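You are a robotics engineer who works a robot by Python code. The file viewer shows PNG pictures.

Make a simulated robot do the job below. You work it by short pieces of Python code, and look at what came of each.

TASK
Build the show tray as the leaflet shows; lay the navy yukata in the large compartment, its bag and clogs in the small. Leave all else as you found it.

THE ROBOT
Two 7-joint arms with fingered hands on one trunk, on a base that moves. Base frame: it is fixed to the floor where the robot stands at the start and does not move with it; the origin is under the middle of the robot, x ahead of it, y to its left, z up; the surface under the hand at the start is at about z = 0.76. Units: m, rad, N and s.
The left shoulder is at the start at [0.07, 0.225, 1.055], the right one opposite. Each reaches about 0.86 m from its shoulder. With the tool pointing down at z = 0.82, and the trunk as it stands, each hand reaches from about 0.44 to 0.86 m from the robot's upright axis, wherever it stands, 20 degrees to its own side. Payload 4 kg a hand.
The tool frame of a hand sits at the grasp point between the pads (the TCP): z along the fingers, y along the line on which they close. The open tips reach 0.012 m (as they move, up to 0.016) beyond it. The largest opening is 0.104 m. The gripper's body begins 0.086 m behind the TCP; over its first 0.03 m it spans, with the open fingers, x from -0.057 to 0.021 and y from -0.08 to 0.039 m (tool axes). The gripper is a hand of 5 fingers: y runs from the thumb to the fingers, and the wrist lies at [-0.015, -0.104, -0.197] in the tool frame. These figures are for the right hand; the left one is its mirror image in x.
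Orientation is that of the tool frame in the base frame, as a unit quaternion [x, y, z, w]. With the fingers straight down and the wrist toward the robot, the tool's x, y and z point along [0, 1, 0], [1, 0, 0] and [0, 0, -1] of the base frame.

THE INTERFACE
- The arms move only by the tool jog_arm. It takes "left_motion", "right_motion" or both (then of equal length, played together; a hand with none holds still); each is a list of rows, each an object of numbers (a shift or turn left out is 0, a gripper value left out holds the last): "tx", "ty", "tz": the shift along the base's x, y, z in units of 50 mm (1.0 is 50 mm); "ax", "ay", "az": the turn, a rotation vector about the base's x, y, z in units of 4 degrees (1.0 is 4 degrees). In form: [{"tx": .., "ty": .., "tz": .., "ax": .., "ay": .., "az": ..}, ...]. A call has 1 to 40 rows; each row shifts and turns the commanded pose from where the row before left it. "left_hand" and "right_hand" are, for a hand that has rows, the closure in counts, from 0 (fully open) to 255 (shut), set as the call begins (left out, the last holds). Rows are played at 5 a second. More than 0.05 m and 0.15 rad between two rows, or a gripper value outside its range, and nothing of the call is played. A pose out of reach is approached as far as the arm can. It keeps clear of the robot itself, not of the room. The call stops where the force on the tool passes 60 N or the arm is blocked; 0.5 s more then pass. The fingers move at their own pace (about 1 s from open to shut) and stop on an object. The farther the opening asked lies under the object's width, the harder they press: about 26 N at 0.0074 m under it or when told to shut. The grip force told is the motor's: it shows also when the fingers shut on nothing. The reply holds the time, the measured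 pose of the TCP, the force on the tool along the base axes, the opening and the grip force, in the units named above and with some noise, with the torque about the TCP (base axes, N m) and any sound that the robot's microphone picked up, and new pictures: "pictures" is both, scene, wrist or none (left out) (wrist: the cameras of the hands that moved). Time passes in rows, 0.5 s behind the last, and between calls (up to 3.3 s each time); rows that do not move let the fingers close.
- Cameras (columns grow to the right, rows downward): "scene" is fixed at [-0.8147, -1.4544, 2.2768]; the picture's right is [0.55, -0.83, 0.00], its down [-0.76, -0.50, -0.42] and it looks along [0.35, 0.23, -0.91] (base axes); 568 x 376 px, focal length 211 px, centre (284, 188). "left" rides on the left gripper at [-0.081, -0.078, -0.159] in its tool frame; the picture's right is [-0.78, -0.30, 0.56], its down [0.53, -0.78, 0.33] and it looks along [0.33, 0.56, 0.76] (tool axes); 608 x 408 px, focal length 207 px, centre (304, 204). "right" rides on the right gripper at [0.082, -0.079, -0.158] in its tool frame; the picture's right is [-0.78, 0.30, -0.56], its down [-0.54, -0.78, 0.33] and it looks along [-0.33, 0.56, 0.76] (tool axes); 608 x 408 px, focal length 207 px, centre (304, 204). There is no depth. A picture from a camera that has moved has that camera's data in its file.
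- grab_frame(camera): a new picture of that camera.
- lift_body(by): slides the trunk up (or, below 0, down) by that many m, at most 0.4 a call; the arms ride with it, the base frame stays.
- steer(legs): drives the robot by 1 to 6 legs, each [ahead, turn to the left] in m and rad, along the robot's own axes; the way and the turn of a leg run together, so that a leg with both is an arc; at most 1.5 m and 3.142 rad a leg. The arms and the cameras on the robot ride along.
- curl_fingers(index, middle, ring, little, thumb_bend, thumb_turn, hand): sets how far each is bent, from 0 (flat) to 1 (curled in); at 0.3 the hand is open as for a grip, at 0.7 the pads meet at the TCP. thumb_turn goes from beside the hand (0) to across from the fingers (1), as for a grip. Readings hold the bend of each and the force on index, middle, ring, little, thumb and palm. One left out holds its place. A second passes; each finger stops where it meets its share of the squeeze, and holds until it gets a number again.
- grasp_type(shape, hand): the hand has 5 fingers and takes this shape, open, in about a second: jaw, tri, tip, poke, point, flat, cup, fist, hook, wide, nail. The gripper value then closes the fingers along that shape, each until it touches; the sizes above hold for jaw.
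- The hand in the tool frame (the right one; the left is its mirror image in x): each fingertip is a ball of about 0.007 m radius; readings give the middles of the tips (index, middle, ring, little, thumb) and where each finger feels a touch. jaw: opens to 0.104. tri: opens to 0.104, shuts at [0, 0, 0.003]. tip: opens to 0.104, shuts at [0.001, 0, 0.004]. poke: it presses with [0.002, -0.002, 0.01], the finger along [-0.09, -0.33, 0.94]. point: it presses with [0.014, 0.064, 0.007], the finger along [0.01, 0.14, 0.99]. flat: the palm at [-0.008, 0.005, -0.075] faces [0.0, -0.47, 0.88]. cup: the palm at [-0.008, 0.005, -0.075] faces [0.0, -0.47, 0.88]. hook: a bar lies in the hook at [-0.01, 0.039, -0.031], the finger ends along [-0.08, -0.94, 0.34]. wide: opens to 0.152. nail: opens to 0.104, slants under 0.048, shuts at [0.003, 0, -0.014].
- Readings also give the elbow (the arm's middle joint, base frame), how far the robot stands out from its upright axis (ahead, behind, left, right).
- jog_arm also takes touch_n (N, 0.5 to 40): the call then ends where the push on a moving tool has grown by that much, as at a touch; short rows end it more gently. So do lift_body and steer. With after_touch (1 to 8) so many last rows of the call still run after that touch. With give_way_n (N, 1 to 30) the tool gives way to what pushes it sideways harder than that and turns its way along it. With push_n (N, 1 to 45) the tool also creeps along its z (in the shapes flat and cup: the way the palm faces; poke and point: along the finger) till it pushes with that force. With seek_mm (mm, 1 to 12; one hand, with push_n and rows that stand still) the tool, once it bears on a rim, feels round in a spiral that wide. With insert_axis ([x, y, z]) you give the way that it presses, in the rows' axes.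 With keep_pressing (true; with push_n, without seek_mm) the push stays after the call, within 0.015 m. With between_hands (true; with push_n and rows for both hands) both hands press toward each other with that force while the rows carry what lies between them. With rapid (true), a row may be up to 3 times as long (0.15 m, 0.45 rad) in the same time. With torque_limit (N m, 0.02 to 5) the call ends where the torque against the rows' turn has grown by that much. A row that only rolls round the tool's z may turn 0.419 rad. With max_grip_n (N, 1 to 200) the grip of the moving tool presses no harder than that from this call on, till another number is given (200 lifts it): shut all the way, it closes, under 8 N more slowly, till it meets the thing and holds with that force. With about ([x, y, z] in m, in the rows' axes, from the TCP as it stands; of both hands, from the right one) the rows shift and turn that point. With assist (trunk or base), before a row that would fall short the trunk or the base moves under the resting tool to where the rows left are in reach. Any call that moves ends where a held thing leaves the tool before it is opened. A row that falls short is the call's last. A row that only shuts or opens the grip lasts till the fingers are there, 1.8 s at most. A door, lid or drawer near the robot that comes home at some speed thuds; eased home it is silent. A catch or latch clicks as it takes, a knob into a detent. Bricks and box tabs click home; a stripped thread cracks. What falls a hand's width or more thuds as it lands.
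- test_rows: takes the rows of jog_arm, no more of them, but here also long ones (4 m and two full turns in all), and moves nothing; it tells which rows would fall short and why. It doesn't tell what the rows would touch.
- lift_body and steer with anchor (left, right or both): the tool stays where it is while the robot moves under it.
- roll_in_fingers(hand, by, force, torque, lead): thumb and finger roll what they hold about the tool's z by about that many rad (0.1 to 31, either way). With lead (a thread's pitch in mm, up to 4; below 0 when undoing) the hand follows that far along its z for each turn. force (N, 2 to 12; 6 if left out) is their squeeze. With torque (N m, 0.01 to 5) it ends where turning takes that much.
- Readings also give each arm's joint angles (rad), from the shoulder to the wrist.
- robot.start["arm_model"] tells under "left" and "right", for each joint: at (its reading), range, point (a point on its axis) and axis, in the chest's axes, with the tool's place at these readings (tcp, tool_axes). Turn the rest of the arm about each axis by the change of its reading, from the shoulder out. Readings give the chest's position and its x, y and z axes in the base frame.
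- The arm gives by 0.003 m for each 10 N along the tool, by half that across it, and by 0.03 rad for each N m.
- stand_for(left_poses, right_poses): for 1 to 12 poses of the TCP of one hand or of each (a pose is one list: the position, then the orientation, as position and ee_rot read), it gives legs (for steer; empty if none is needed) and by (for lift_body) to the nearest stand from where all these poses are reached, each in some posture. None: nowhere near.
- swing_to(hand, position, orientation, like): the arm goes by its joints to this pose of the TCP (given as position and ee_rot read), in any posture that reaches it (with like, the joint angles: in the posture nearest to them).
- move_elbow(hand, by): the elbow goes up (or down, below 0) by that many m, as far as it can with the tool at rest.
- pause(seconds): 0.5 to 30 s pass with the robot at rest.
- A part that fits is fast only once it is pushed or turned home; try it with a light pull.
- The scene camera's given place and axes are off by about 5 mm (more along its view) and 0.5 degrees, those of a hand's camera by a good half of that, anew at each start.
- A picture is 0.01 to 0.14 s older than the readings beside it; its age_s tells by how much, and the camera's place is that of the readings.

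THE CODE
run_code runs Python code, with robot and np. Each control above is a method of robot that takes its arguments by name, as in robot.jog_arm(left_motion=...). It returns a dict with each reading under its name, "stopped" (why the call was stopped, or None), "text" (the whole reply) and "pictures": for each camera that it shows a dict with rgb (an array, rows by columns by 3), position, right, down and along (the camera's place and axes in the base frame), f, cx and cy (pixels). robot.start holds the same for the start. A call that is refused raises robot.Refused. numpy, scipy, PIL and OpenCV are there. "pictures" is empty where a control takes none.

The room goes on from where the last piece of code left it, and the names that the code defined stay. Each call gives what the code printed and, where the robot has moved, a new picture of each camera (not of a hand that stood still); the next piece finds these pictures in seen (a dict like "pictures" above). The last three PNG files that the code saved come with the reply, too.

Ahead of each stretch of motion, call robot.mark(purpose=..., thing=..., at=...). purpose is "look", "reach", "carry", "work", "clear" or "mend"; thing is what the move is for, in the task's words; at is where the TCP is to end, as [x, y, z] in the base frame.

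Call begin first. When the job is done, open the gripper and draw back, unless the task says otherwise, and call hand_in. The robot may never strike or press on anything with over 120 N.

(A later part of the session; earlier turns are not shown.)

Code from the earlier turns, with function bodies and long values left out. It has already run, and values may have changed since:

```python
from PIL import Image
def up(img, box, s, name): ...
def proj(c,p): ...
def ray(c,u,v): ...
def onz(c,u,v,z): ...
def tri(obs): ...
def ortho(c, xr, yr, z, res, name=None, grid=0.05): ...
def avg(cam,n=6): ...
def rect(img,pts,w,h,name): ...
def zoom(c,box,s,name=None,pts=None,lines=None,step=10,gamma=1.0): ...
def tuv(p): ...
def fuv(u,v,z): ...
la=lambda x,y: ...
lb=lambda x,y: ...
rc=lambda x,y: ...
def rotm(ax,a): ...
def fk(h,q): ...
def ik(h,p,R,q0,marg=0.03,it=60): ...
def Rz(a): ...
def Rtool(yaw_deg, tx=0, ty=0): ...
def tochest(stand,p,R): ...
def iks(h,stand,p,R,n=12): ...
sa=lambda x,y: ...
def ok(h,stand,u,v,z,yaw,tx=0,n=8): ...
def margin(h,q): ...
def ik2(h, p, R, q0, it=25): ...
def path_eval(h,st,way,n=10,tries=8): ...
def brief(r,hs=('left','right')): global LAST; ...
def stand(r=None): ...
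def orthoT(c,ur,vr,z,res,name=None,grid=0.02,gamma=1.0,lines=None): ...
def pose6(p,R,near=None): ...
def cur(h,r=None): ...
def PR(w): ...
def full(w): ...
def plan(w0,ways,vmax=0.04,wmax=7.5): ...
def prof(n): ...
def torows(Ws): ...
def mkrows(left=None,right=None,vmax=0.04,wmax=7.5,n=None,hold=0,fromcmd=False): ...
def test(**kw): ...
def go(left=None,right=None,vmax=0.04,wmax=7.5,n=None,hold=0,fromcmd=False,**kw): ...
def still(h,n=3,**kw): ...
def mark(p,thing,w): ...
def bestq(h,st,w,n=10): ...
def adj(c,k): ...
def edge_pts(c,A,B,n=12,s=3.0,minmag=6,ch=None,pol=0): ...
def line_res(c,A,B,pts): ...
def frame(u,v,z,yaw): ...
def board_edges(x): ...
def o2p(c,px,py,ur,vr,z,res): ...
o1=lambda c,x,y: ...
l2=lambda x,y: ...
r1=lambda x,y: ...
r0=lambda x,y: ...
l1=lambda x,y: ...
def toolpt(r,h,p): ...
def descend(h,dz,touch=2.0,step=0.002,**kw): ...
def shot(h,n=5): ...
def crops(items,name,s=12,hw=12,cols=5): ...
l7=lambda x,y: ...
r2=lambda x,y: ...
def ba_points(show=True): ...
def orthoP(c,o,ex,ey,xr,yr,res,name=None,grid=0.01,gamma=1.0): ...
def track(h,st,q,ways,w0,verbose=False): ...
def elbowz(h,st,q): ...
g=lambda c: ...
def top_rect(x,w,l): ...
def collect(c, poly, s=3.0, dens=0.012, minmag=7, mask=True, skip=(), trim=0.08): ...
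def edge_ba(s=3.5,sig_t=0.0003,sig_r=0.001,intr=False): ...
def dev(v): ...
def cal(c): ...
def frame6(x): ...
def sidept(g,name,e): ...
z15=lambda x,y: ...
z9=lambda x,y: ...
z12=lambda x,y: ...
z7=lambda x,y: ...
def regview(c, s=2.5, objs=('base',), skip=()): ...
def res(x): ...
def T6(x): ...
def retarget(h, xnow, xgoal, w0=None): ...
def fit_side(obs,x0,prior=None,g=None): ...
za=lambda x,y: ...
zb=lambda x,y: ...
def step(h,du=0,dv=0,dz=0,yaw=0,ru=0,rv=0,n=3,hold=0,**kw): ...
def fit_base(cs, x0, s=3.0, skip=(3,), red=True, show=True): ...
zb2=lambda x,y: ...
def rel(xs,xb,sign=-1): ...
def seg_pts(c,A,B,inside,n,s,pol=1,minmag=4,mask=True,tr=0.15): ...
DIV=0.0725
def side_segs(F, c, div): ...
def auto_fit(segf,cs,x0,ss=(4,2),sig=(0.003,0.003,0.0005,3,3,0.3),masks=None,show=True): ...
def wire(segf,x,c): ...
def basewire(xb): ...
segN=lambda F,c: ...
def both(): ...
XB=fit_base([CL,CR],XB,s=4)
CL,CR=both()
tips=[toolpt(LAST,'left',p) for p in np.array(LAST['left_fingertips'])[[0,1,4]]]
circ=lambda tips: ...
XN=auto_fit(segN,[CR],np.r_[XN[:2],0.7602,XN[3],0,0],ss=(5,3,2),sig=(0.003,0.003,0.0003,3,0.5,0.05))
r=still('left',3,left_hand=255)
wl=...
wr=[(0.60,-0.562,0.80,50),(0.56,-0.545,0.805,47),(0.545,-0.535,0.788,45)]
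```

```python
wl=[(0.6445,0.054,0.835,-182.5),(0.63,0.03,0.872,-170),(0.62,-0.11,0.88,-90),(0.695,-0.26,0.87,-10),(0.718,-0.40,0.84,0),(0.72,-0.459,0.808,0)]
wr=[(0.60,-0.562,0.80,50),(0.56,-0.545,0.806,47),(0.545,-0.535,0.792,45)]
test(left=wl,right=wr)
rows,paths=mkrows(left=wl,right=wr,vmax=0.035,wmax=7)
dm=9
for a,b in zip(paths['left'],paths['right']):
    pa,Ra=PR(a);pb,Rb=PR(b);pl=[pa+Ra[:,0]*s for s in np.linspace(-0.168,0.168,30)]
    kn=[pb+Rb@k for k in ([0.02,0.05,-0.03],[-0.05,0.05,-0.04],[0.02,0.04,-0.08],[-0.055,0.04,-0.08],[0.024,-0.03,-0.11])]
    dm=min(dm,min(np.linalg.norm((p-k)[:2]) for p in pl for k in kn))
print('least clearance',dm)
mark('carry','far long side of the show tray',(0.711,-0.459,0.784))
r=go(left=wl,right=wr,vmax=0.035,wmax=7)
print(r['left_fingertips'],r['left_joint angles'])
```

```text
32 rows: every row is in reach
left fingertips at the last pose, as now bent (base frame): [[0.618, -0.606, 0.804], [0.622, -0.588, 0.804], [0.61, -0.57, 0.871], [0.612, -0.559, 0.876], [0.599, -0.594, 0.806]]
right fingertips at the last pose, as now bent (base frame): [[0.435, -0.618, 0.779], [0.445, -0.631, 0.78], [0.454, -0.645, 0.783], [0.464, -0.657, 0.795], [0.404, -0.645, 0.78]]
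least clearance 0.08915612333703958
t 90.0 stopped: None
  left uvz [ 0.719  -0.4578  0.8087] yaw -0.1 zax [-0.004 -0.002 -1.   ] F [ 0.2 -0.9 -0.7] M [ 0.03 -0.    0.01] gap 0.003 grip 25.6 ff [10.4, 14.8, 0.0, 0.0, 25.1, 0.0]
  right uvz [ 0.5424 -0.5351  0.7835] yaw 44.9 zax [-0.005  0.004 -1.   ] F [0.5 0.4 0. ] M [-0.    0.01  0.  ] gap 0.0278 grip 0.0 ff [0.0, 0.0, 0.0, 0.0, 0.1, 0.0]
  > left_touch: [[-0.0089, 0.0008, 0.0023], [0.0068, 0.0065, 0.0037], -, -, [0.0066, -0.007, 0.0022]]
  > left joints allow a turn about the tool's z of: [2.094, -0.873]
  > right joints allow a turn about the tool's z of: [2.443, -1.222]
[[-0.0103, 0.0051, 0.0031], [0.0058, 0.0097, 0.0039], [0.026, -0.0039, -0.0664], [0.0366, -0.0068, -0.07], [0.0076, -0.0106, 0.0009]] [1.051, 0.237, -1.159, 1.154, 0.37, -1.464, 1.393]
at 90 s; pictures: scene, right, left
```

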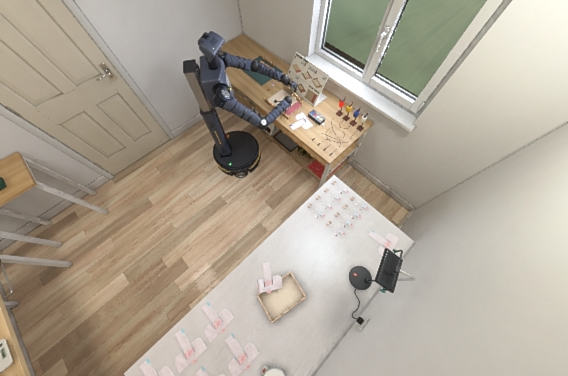

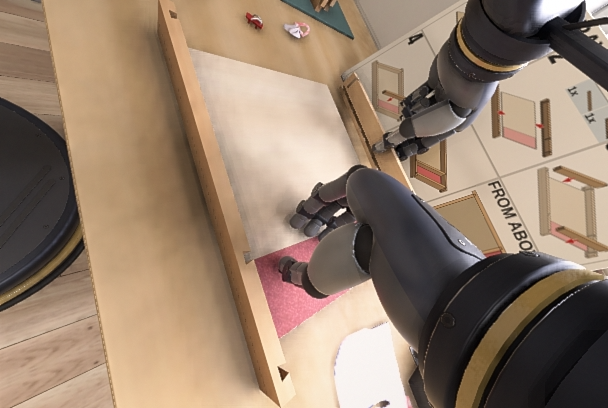

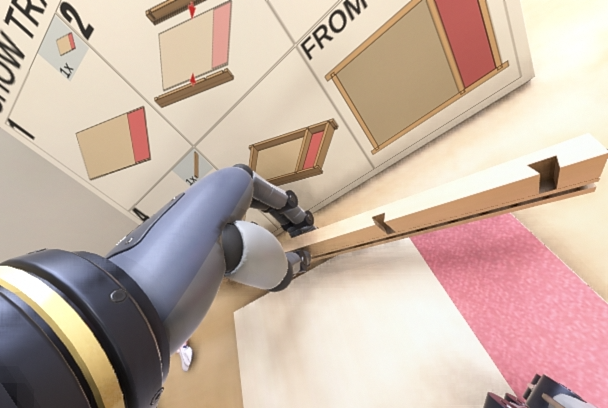

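```python
CL,CR=both()
zoom(CL,(500,120,608,220),10,'a.png')
zoom(CR,(315,55,420,200),8,'b.png',gamma=0.8)
zoom(CL,(290,190,420,290),9,'c.png')
```

```text
at 90 s; pictures: a.png, b.png, c.png
```

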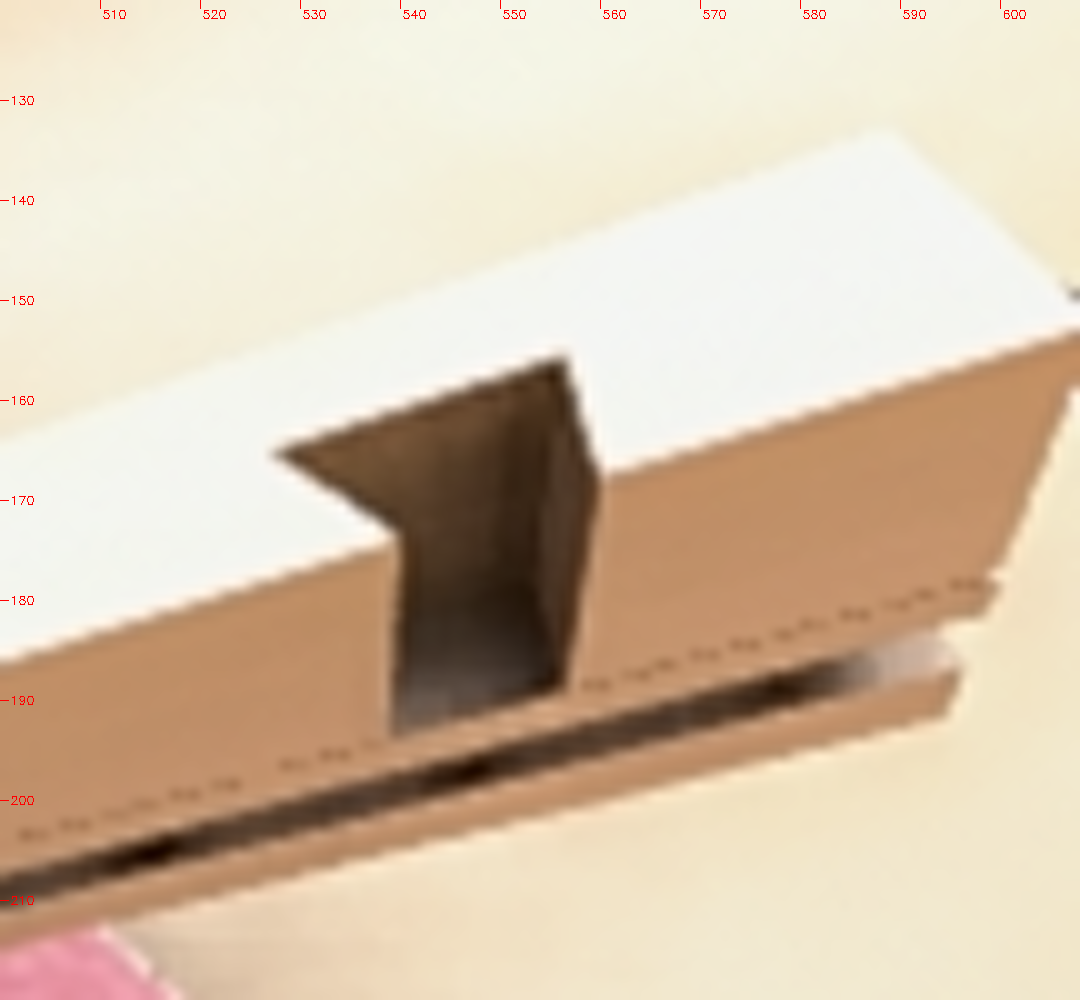

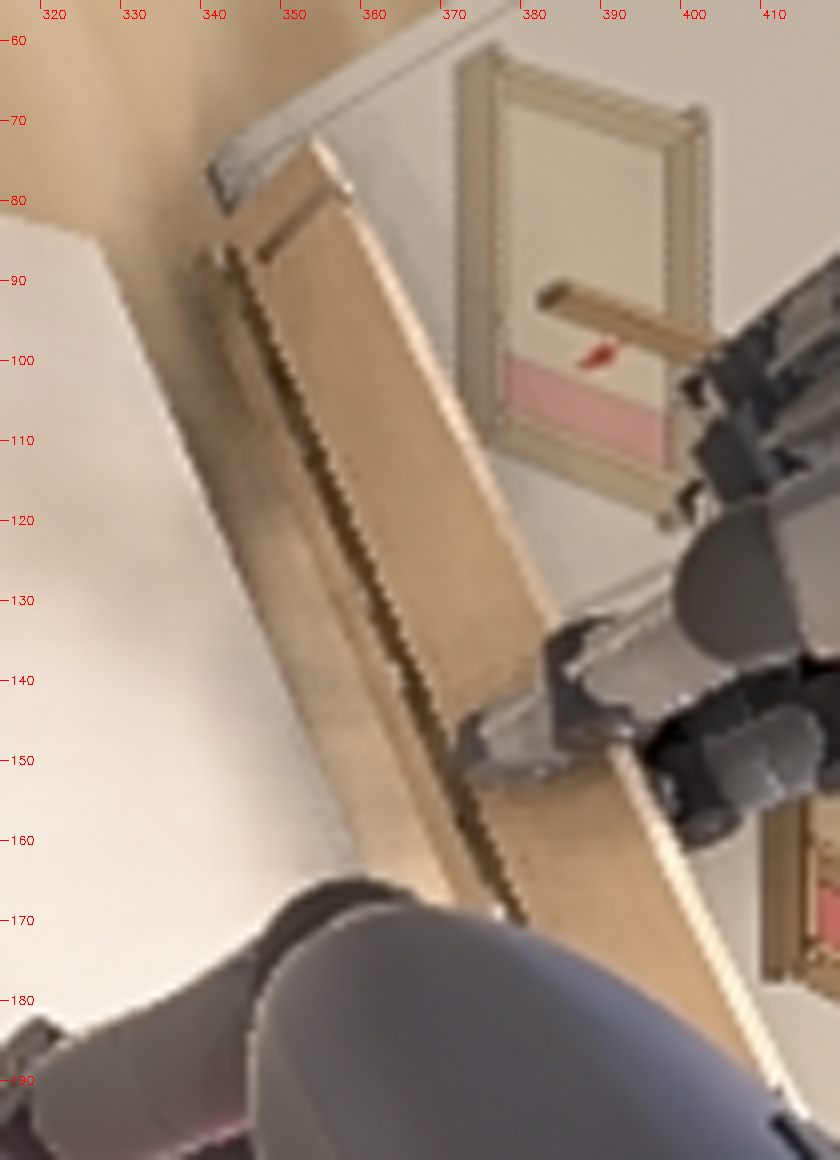

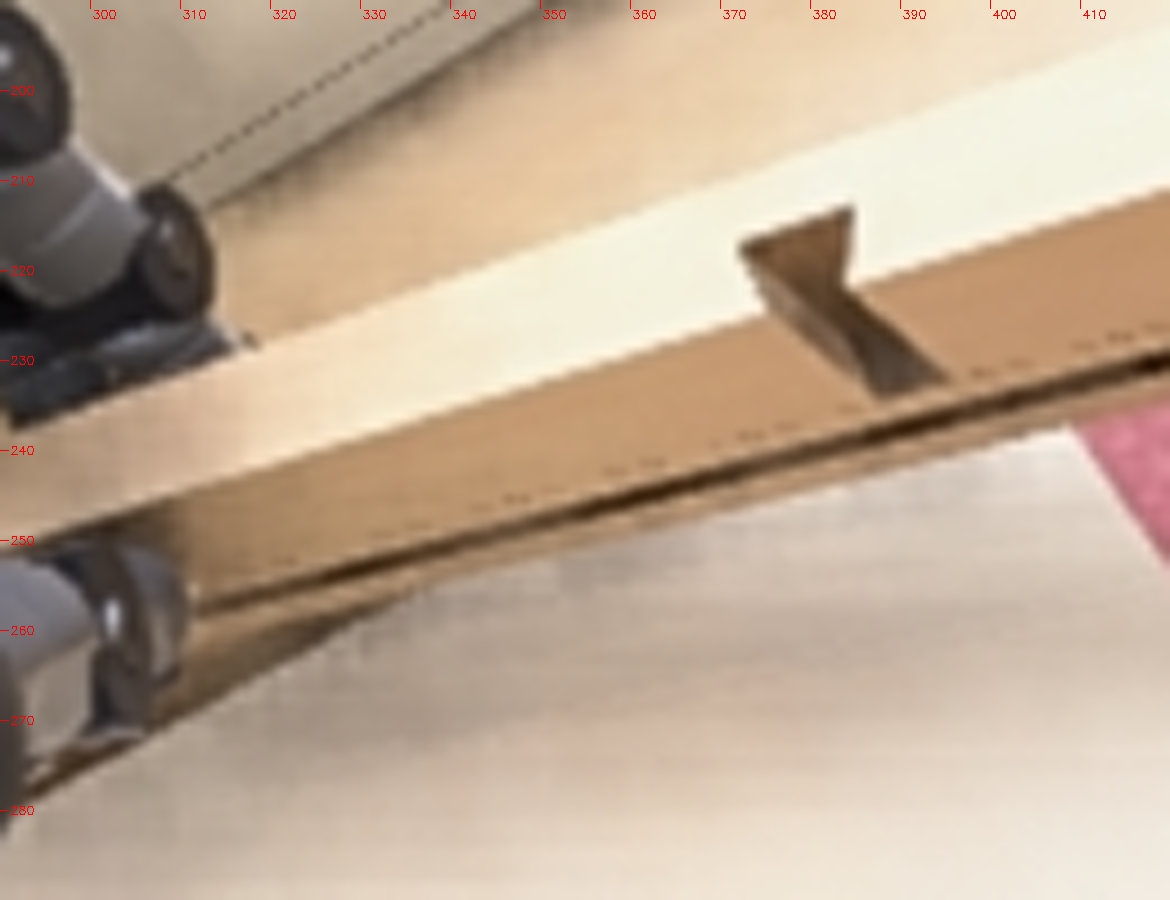

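```python
za=lambda x,y:(500+x/10,120+y/10);zr=lambda x,y:(315+x/8,55+y/8)
obsF=[(CL,'to',1,za(888,125)),(CL,'bi',1,za(948,715)),(CL,'m_out',1,za(603,478)),(CL,'m_in',1,za(400,535)),(CL,'k_out',1,za(568,350)),(CL,'k_in',1,za(268,453)),(CL,'l_out',1,za(567,690)),(CL,'l_in',1,za(389,738)),
 (CR,'ti',-1,zr(311,143)),(CR,'bi',-1,zr(200,250))]
XF=fit_side(obsF,np.array([0.719,-0.458,0.785,166,0,0]),prior=(np.array([0.719,-0.458,0.785,166,0,0]),np.array([.003,.003,.003,30,30,30])))
segF=lambda F,c:side_segs(F,c,DIV)
XF=auto_fit(segF,[CL,CR],XF,ss=(3,2),sig=(0.003,0.003,0.003,3,3,3))
F=frame6(XF);print([tuv(F(0,e*0.1675,z)) for e in (1,-1) for z in (0,0.0335)])
XB=fit_base([CL,CR],XB,s=4)
XN=auto_fit(segN,[CR],XN,ss=(4,2),sig=(0.003,0.003,0.0003,3,0.5,0.05));rel(XN,XB)
zoom(CL,(200,100,608,408),3,'a.png',lines=wire(segF,XF,CL)+basewire(XB))
zoom(CR,(140,0,430,408),3,'b.png',lines=wire(segF,XF,CR)+wire(segN,XN,CR)+basewire(XB))
```

```text
pose [  0.7134  -0.4621   0.7855 162.6623  -9.2385   8.1155] rms 0.87
fit [  0.7127  -0.4616   0.7857 162.6966  -9.1476   8.4964] n 84 med 0.17
[array([ 0.6672, -0.6209,  0.8102]), array([ 0.6737, -0.6178,  0.8429]), array([ 0.7583, -0.3023,  0.7613]), array([ 0.7648, -0.2991,  0.794 ])]
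base [ 0.5998 -0.4562  0.7696 -0.3113] [(0, 4), (1, 3), (2, 7), (0, 2), (1, 11), (2, 18)] 0.2
fit [ 0.4876 -0.4595  0.7611 -0.0432 -0.2127 -0.0314] n 64 med 0.11
  end 1 depth 2.5 mm offset along -3.88 mm z 0.7611
  end -1 depth 3.9 mm offset along -3.88 mm z 0.7612
at 90 s; pictures: a.png, b.png
```

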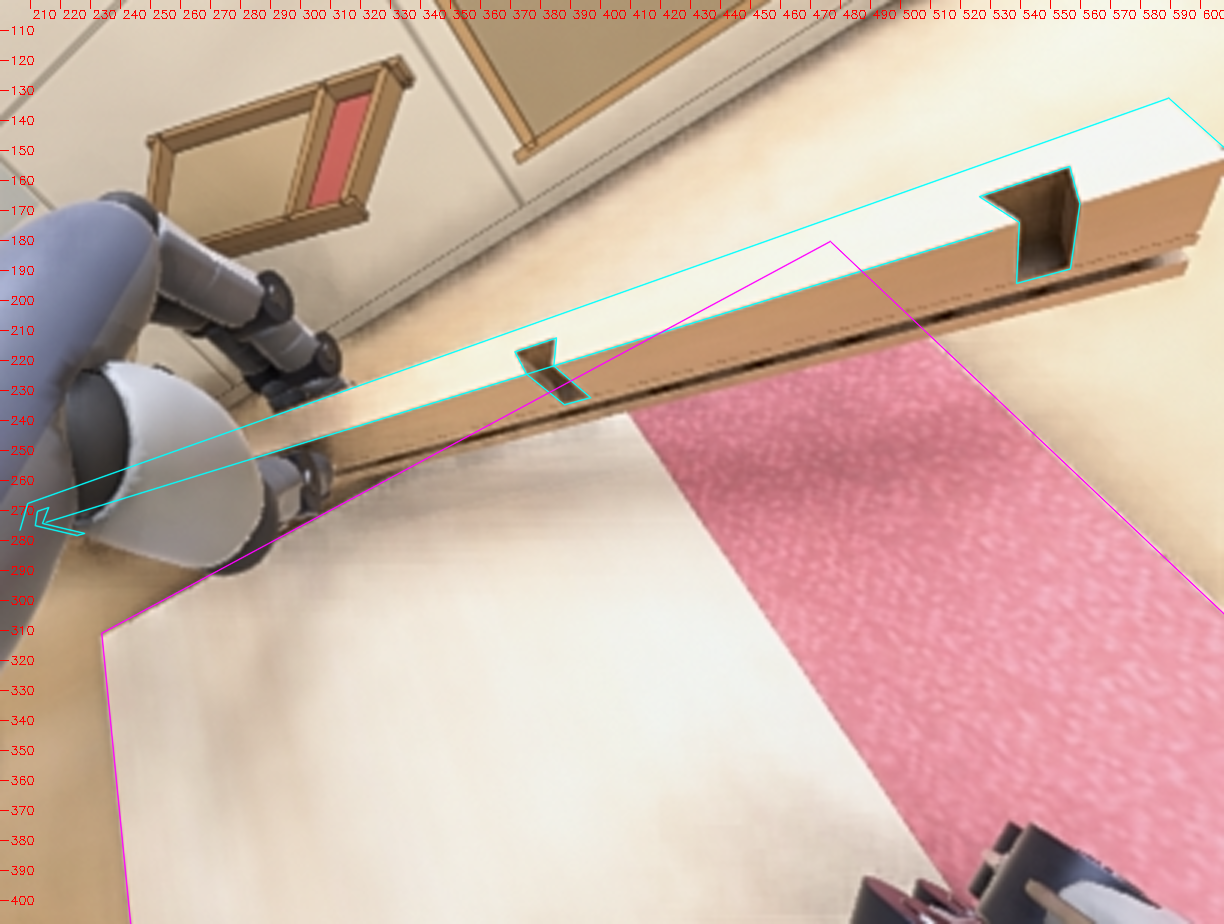

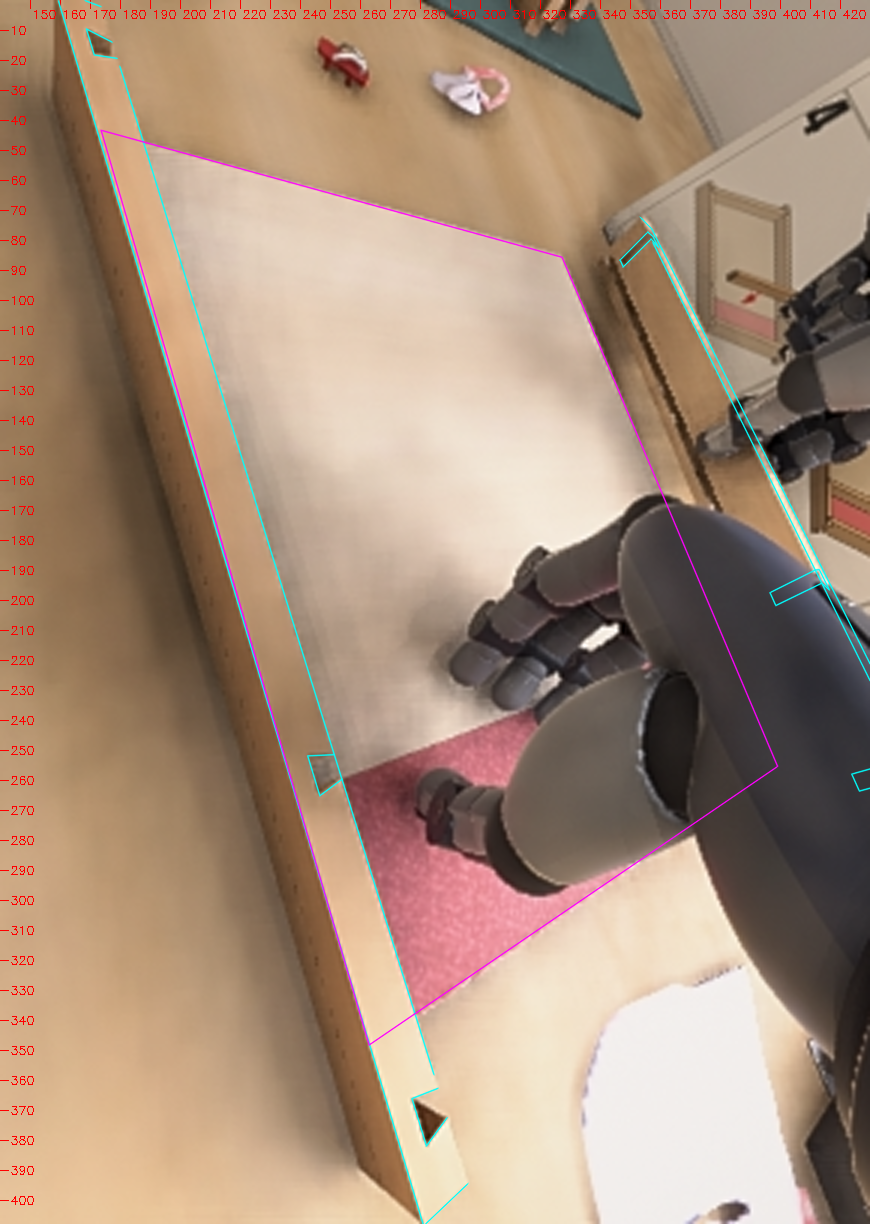

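```python
mark('mend','far long side of the show tray',(0.72,-0.458,0.815))
r=step('left',dz=0.008,yaw=3,n=3,hold=3,max_grip_n=10,left_hand=255)
print(r['left_fingertips'])
CL,CR=both()
Image.fromarray(CR['rgb']).save('a.png')
```

```text
t 91.7 stopped: None
  left uvz [ 0.7213 -0.4578  0.8172] yaw 3.0 zax [-0.004  0.001 -1.   ] F [-0.8  0.2  0.5] M [-0.02 -0.01  0.04] gap 0.0072 grip 10.1 ff [5.6, 4.4, 0.0, 0.1, 10.2, 0.0]
  > left_touch: [[-0.0094, 0.0042, 0.0044], [0.0087, 0.0029, 0.0037], -, -, [-0.0022, -0.0078, 0.0036]]
  > left joints allow a turn about the tool's z of: [2.094, -0.698]
  mean F [-0.08  0.06 -0.28]
[[-0.0085, 0.0098, 0.0043], [0.0095, 0.007, 0.0027], [0.026, -0.0039, -0.0664], [0.0366, -0.0068, -0.07], [-0.0028, -0.013, 0.0029]]
at 92 s; pictures: scene, left, a.png
```

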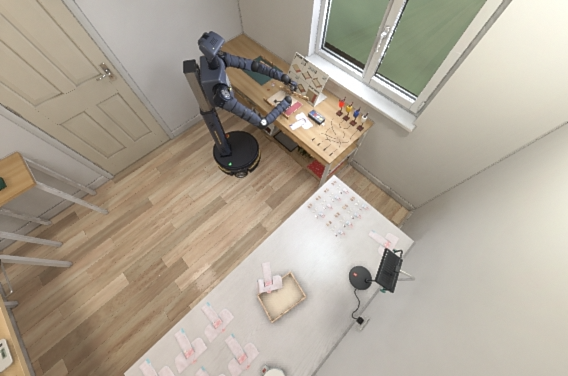

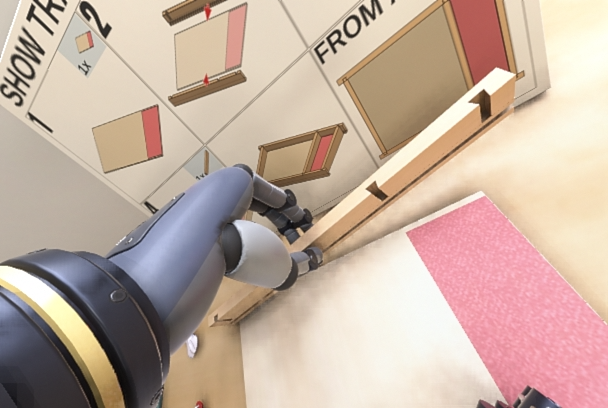

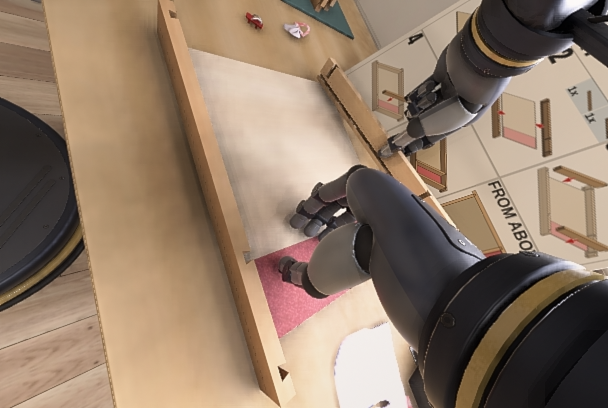

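```python
zoom(CL,(450,55,540,140),11,'a.png')
zoom(CR,(305,45,450,215),7,'b.png',gamma=0.8)
```

```text
at 92 s; pictures: a.png, b.png
```

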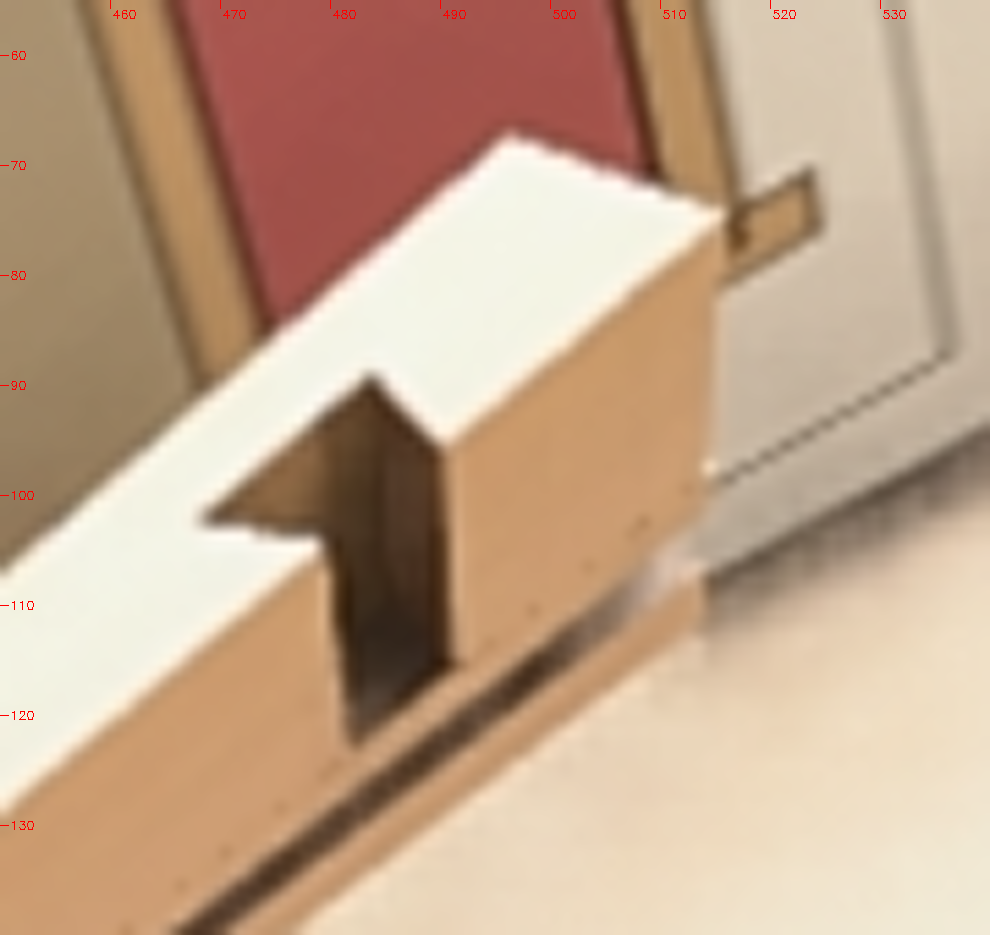

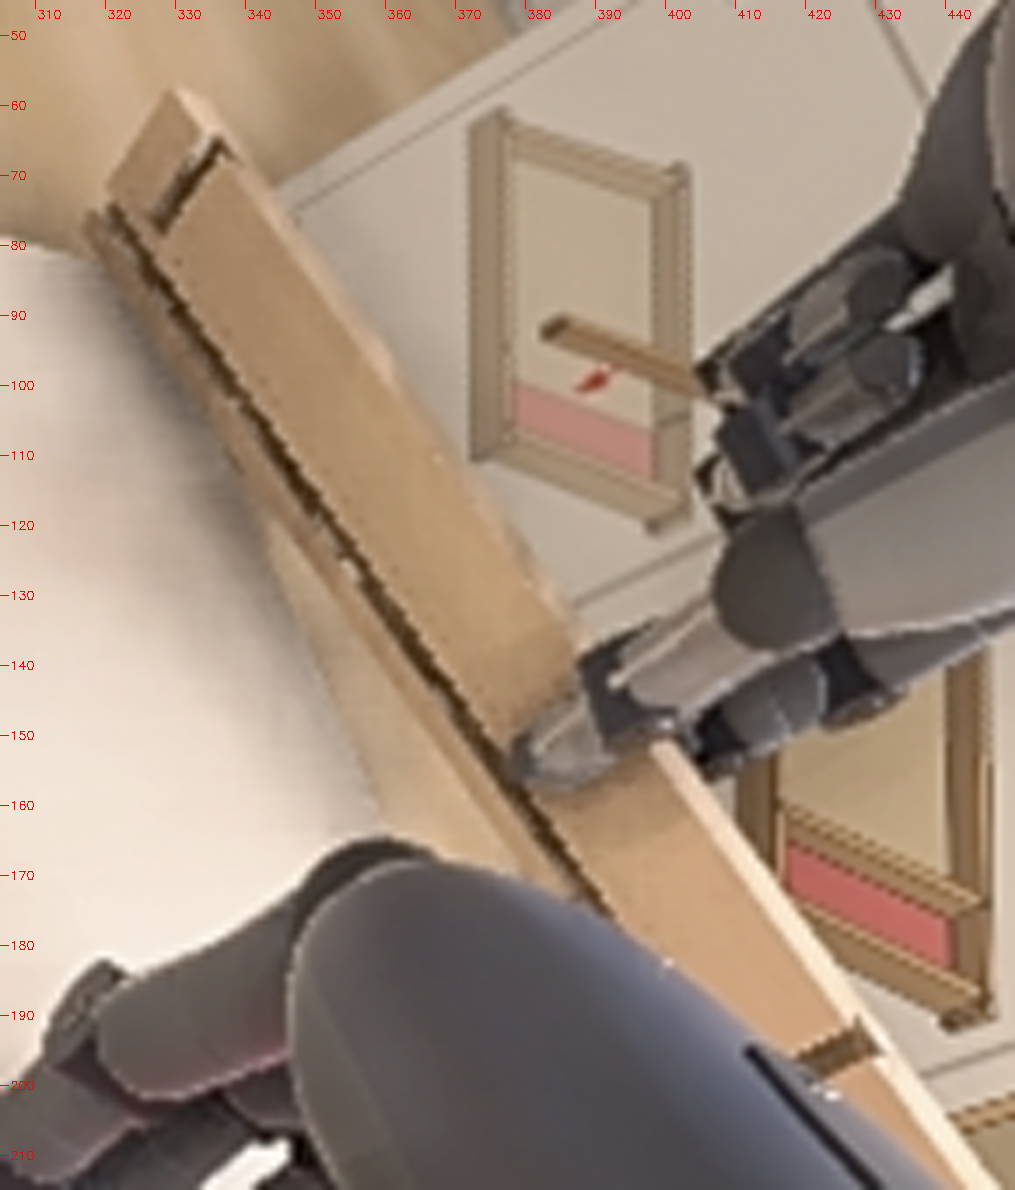

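```python
za=lambda x,y:(450+x/11,55+y/11);zr=lambda x,y:(305+x/7,45+y/7)
obsF=[(CL,'to',1,za(508,129)),(CL,'ti',1,za(728,212)),(CL,'bi',1,za(703,628)),(CL,'m_out',1,za(447,450)),(CL,'m_in',1,za(325,541)),(CL,'k_out',1,za(373,368)),(CL,'k_in',1,za(193,522)),(CL,'l_out',1,za(458,667)),(CL,'l_in',1,za(347,752)),
 (CR,'ti',-1,zr(168,92)),(CR,'bi',-1,zr(80,240))]
XF=fit_side(obsF,np.array([0.72,-0.458,0.793,190,0,0]),prior=(np.array([0.72,-0.458,0.793,190,0,0]),np.array([.004,.004,.004,30,30,30])))
XF=auto_fit(segF,[CL,CR],XF,ss=(3,2),sig=(0.003,0.003,0.003,3,3,3))
F=frame6(XF);print([tuv(F(0,e*0.1675,z)) for e in (1,-1) for z in (0,0.0335)])
XB=fit_base([CL,CR],XB,s=3)
zoom(CL,(200,40,608,408),3,'a.png',lines=wire(segF,XF,CL)+basewire(XB))
print(retarget('left',XF,[0.721,-0.4595,0.766,180,0,0]))
```

```text
pose [  0.7182  -0.4666   0.7908 187.2366  -2.405    7.6661] rms 0.8
fit [  0.7172  -0.466    0.7918 187.5149  -2.0423   7.5609] n 110 med 0.17
[array([ 0.7397, -0.6305,  0.8138]), array([ 0.7403, -0.626 ,  0.847 ]), array([ 0.6947, -0.3015,  0.7698]), array([ 0.6953, -0.297 ,  0.803 ])]
base [ 0.5993 -0.4563  0.7696 -0.0213] [(0, 7), (1, 12), (2, 7), (1, 2), (2, 18)] 0.27
[ 0.7252 -0.4553  0.7924 -4.5115 -1.1945  7.7593]
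at 92 s; pictures: a.png
```

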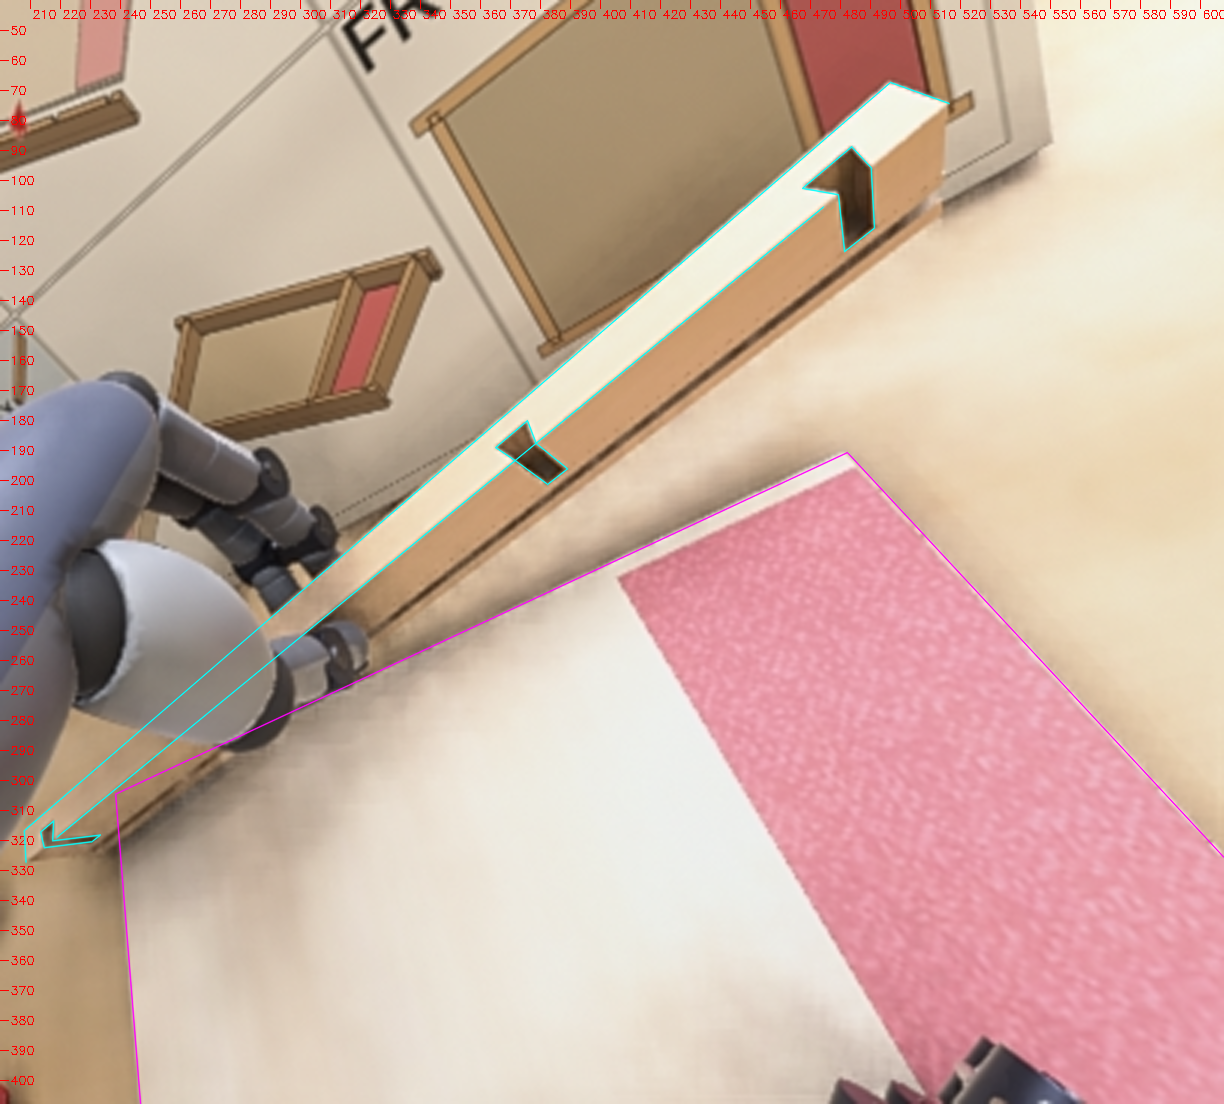

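```python
mark('carry','far long side of the show tray',(0.7255,-0.4555,0.787))
w1=retarget('left',XF,[0.7225,-0.4597,0.781,180,0,0]);w2=retarget('left',XF,[0.7215,-0.4597,0.7655,180,0,0])
r=go(left=[w1,w2],vmax=0.01,wmax=2)
print(r['left_fingertips'])
mark('work','base of the show tray',(0.5424,-0.535,0.781))
r=still('right',4,push_n=14,keep_pressing=True)
CL,CR=both()
XF=auto_fit(segF,[CL,CR],[0.7215,-0.4597,0.7655,180,0,0],ss=(7,4,2),sig=(0.004,0.004,0.004,4,4,4))
XB=fit_base([CL,CR],XB,s=3)
zoom(CL,(200,60,608,408),3,'a.png',lines=wire(segF,XF,CL)+basewire(XB))
zoom(CR,(140,0,430,408),3,'b.png',lines=wire(segF,XF,CR)+wire(segN,XN,CR)+basewire(XB))
```

```text
t 94.2 stopped: None
  left uvz [ 0.7256 -0.4557  0.7929] yaw -4.7 zax [ 0.037  0.13  -0.991] F [0.3 0.3 3.2] M [-0.02 -0.    0.02] gap 0.0068 grip 10.3 ff [5.2, 5.1, 0.0, 0.0, 10.0, 0.0]
  > left_touch: [[-0.0085, 0.0039, 0.0028], [0.008, 0.0034, 0.0029], -, -, [-0.0008, -0.0088, 0.0029]]
  > left joints allow a turn about the tool's z of: [1.745, -0.698]
[[-0.0082, 0.0083, 0.0033], [0.0081, 0.009, 0.0041], [0.026, -0.0039, -0.0664], [0.0366, -0.0068, -0.07], [-0.0008, -0.0134, 0.0026]]
t 95.5 stopped: None
  right uvz [ 0.5425 -0.5332  0.7824] yaw 44.8 zax [-0.001  0.004 -1.   ] F [-2.2 -1.  15.6] M [-0.23  0.3   0.  ] gap 0.0267 grip 0.0 ff [0.4, 0.0, 0.0, 0.1, 14.2, 0.0]
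  > left_touch: [[-0.0091, 0.0038, 0.0031], [0.01, 0.0041, 0.0035], -, -, [0.0002, -0.0081, 0.0027]]
  > right_touch: [[0.0096, 0.0209, 0.0121], -, -, -, [0.0038, -0.025, 0.0116]]
  > right joints allow a turn about the tool's z of: [2.269, -1.047]
fit [  0.7198  -0.4595   0.7683 174.3881  -1.7058   2.3063] n 89 med 0.19
base [ 0.5997 -0.4554  0.7696 -0.5887] [(0, 5), (1, 13), (2, 6), (1, 11), (2, 18)] 0.25
at 95 s; pictures: scene, left, a.png, b.png
```

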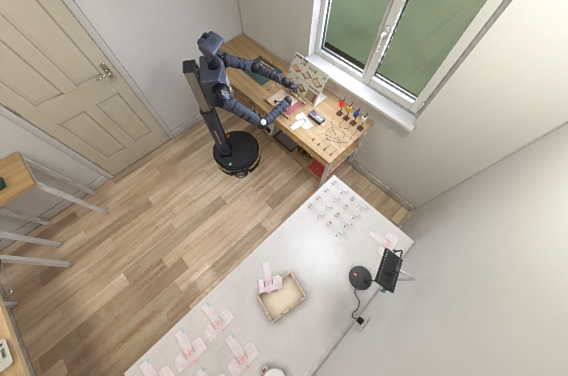

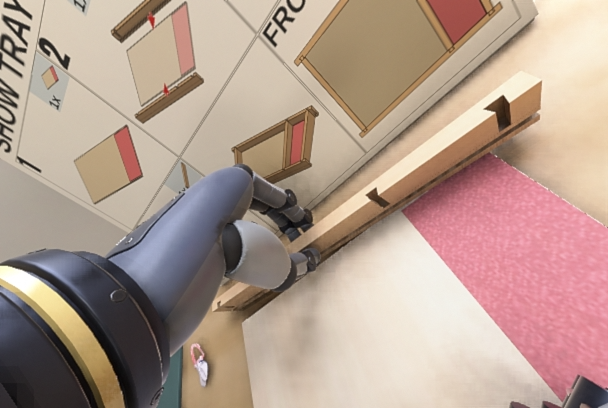

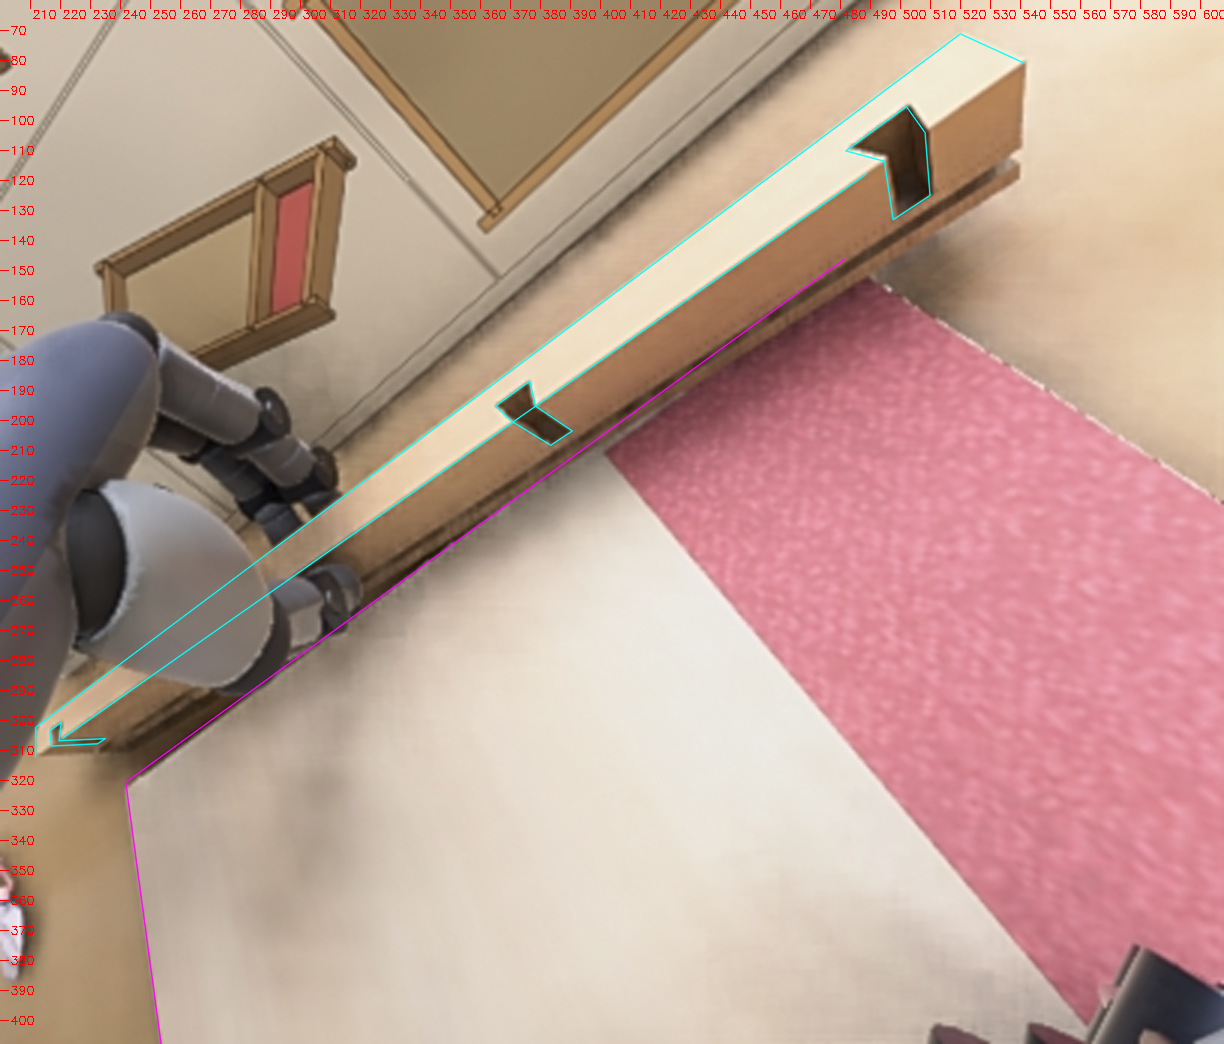

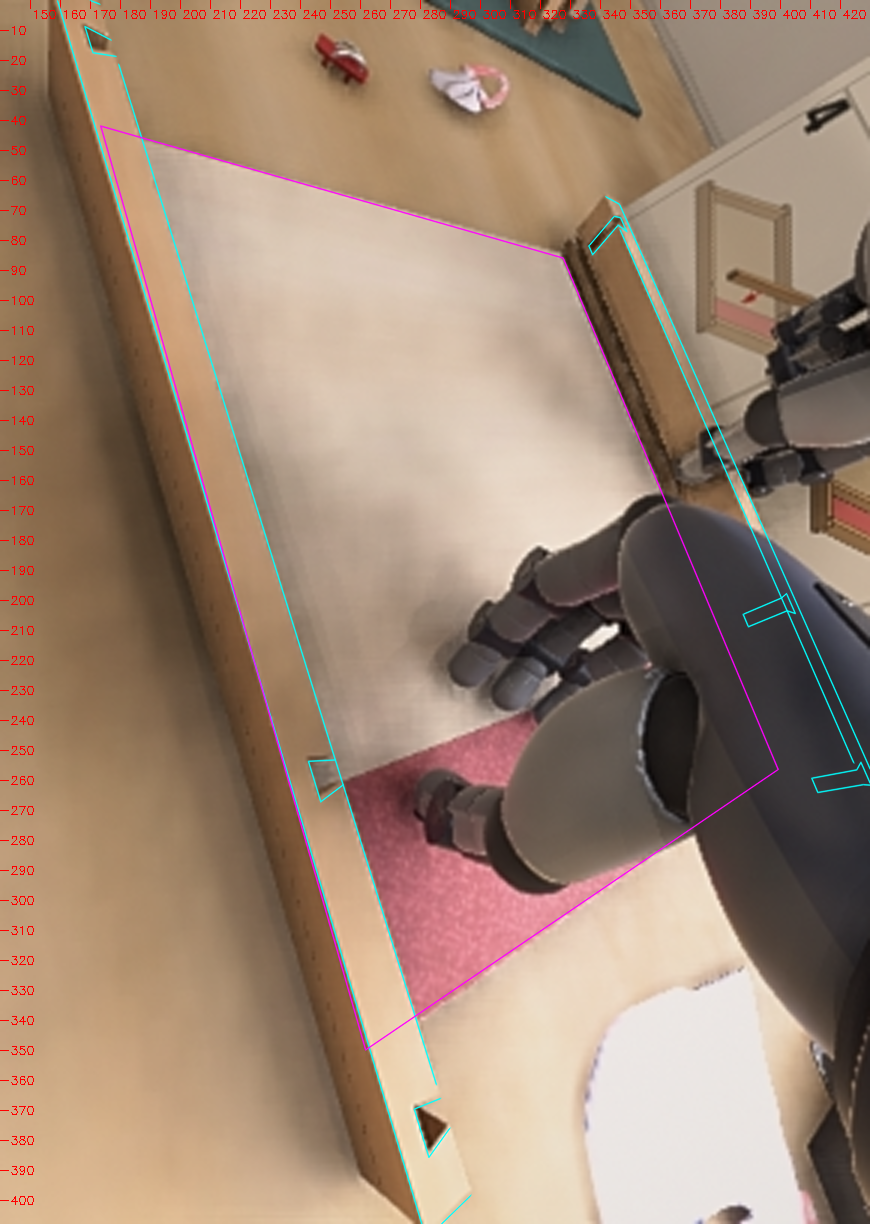

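```python
mark('mend','far long side of the show tray',(0.728,-0.456,0.796))
w1=retarget('left',XF,[0.7205,-0.4595,0.7725,175,-1.5,2.0]);w2=retarget('left',XF,[0.7235,-0.4597,0.771,180,0,0])
r=go(left=[w1,w2],vmax=0.006,wmax=2)
print(r['left_fingertips'])
CL,CR=both()
XF=auto_fit(segF,[CL,CR],[0.7235,-0.4597,0.771,180,0,0],ss=(7,4,2),sig=(0.004,0.004,0.004,4,4,4))
F=frame6(XF);print([tuv(F(0.006,e*0.1675,0)) for e in (1,-1)])
zoom(CL,(200,60,608,408),3,'a.png',lines=wire(segF,XF,CL)+basewire(XB))
```

```text
t 97.8 stopped: None
  left uvz [ 0.7272 -0.4564  0.7939] yaw 0.7 zax [ 0.051  0.163 -0.985] F [ 0.1  0.1 -0.5] M [ 0.04 -0.03 -0.04] gap 0.0065 grip 10.0 ff [4.2, 4.5, 0.1, 0.0, 8.9, 0.1]
  > left_touch: [[-0.0083, 0.0036, 0.0025], [0.0085, 0.0047, 0.0044], -, -, [0.0001, -0.0083, 0.0028]]
  > right_touch: [[0.0097, 0.0207, 0.0121], -, -, -, [0.0039, -0.0251, 0.0117]]
  > left joints allow a turn about the tool's z of: [1.92, -0.524]
[[-0.0076, 0.0089, 0.0035], [0.0086, 0.0098, 0.0038], [0.026, -0.0039, -0.0664], [0.0366, -0.0068, -0.07], [0.0007, -0.0133, 0.0031]]
fit [  0.7231  -0.4599   0.7691 176.8877  -2.391    0.3307] n 89 med 0.14
[array([ 0.7081, -0.6268,  0.7703]), array([ 0.7262, -0.2923,  0.7683])]
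at 98 s; pictures: scene, left, a.png
```

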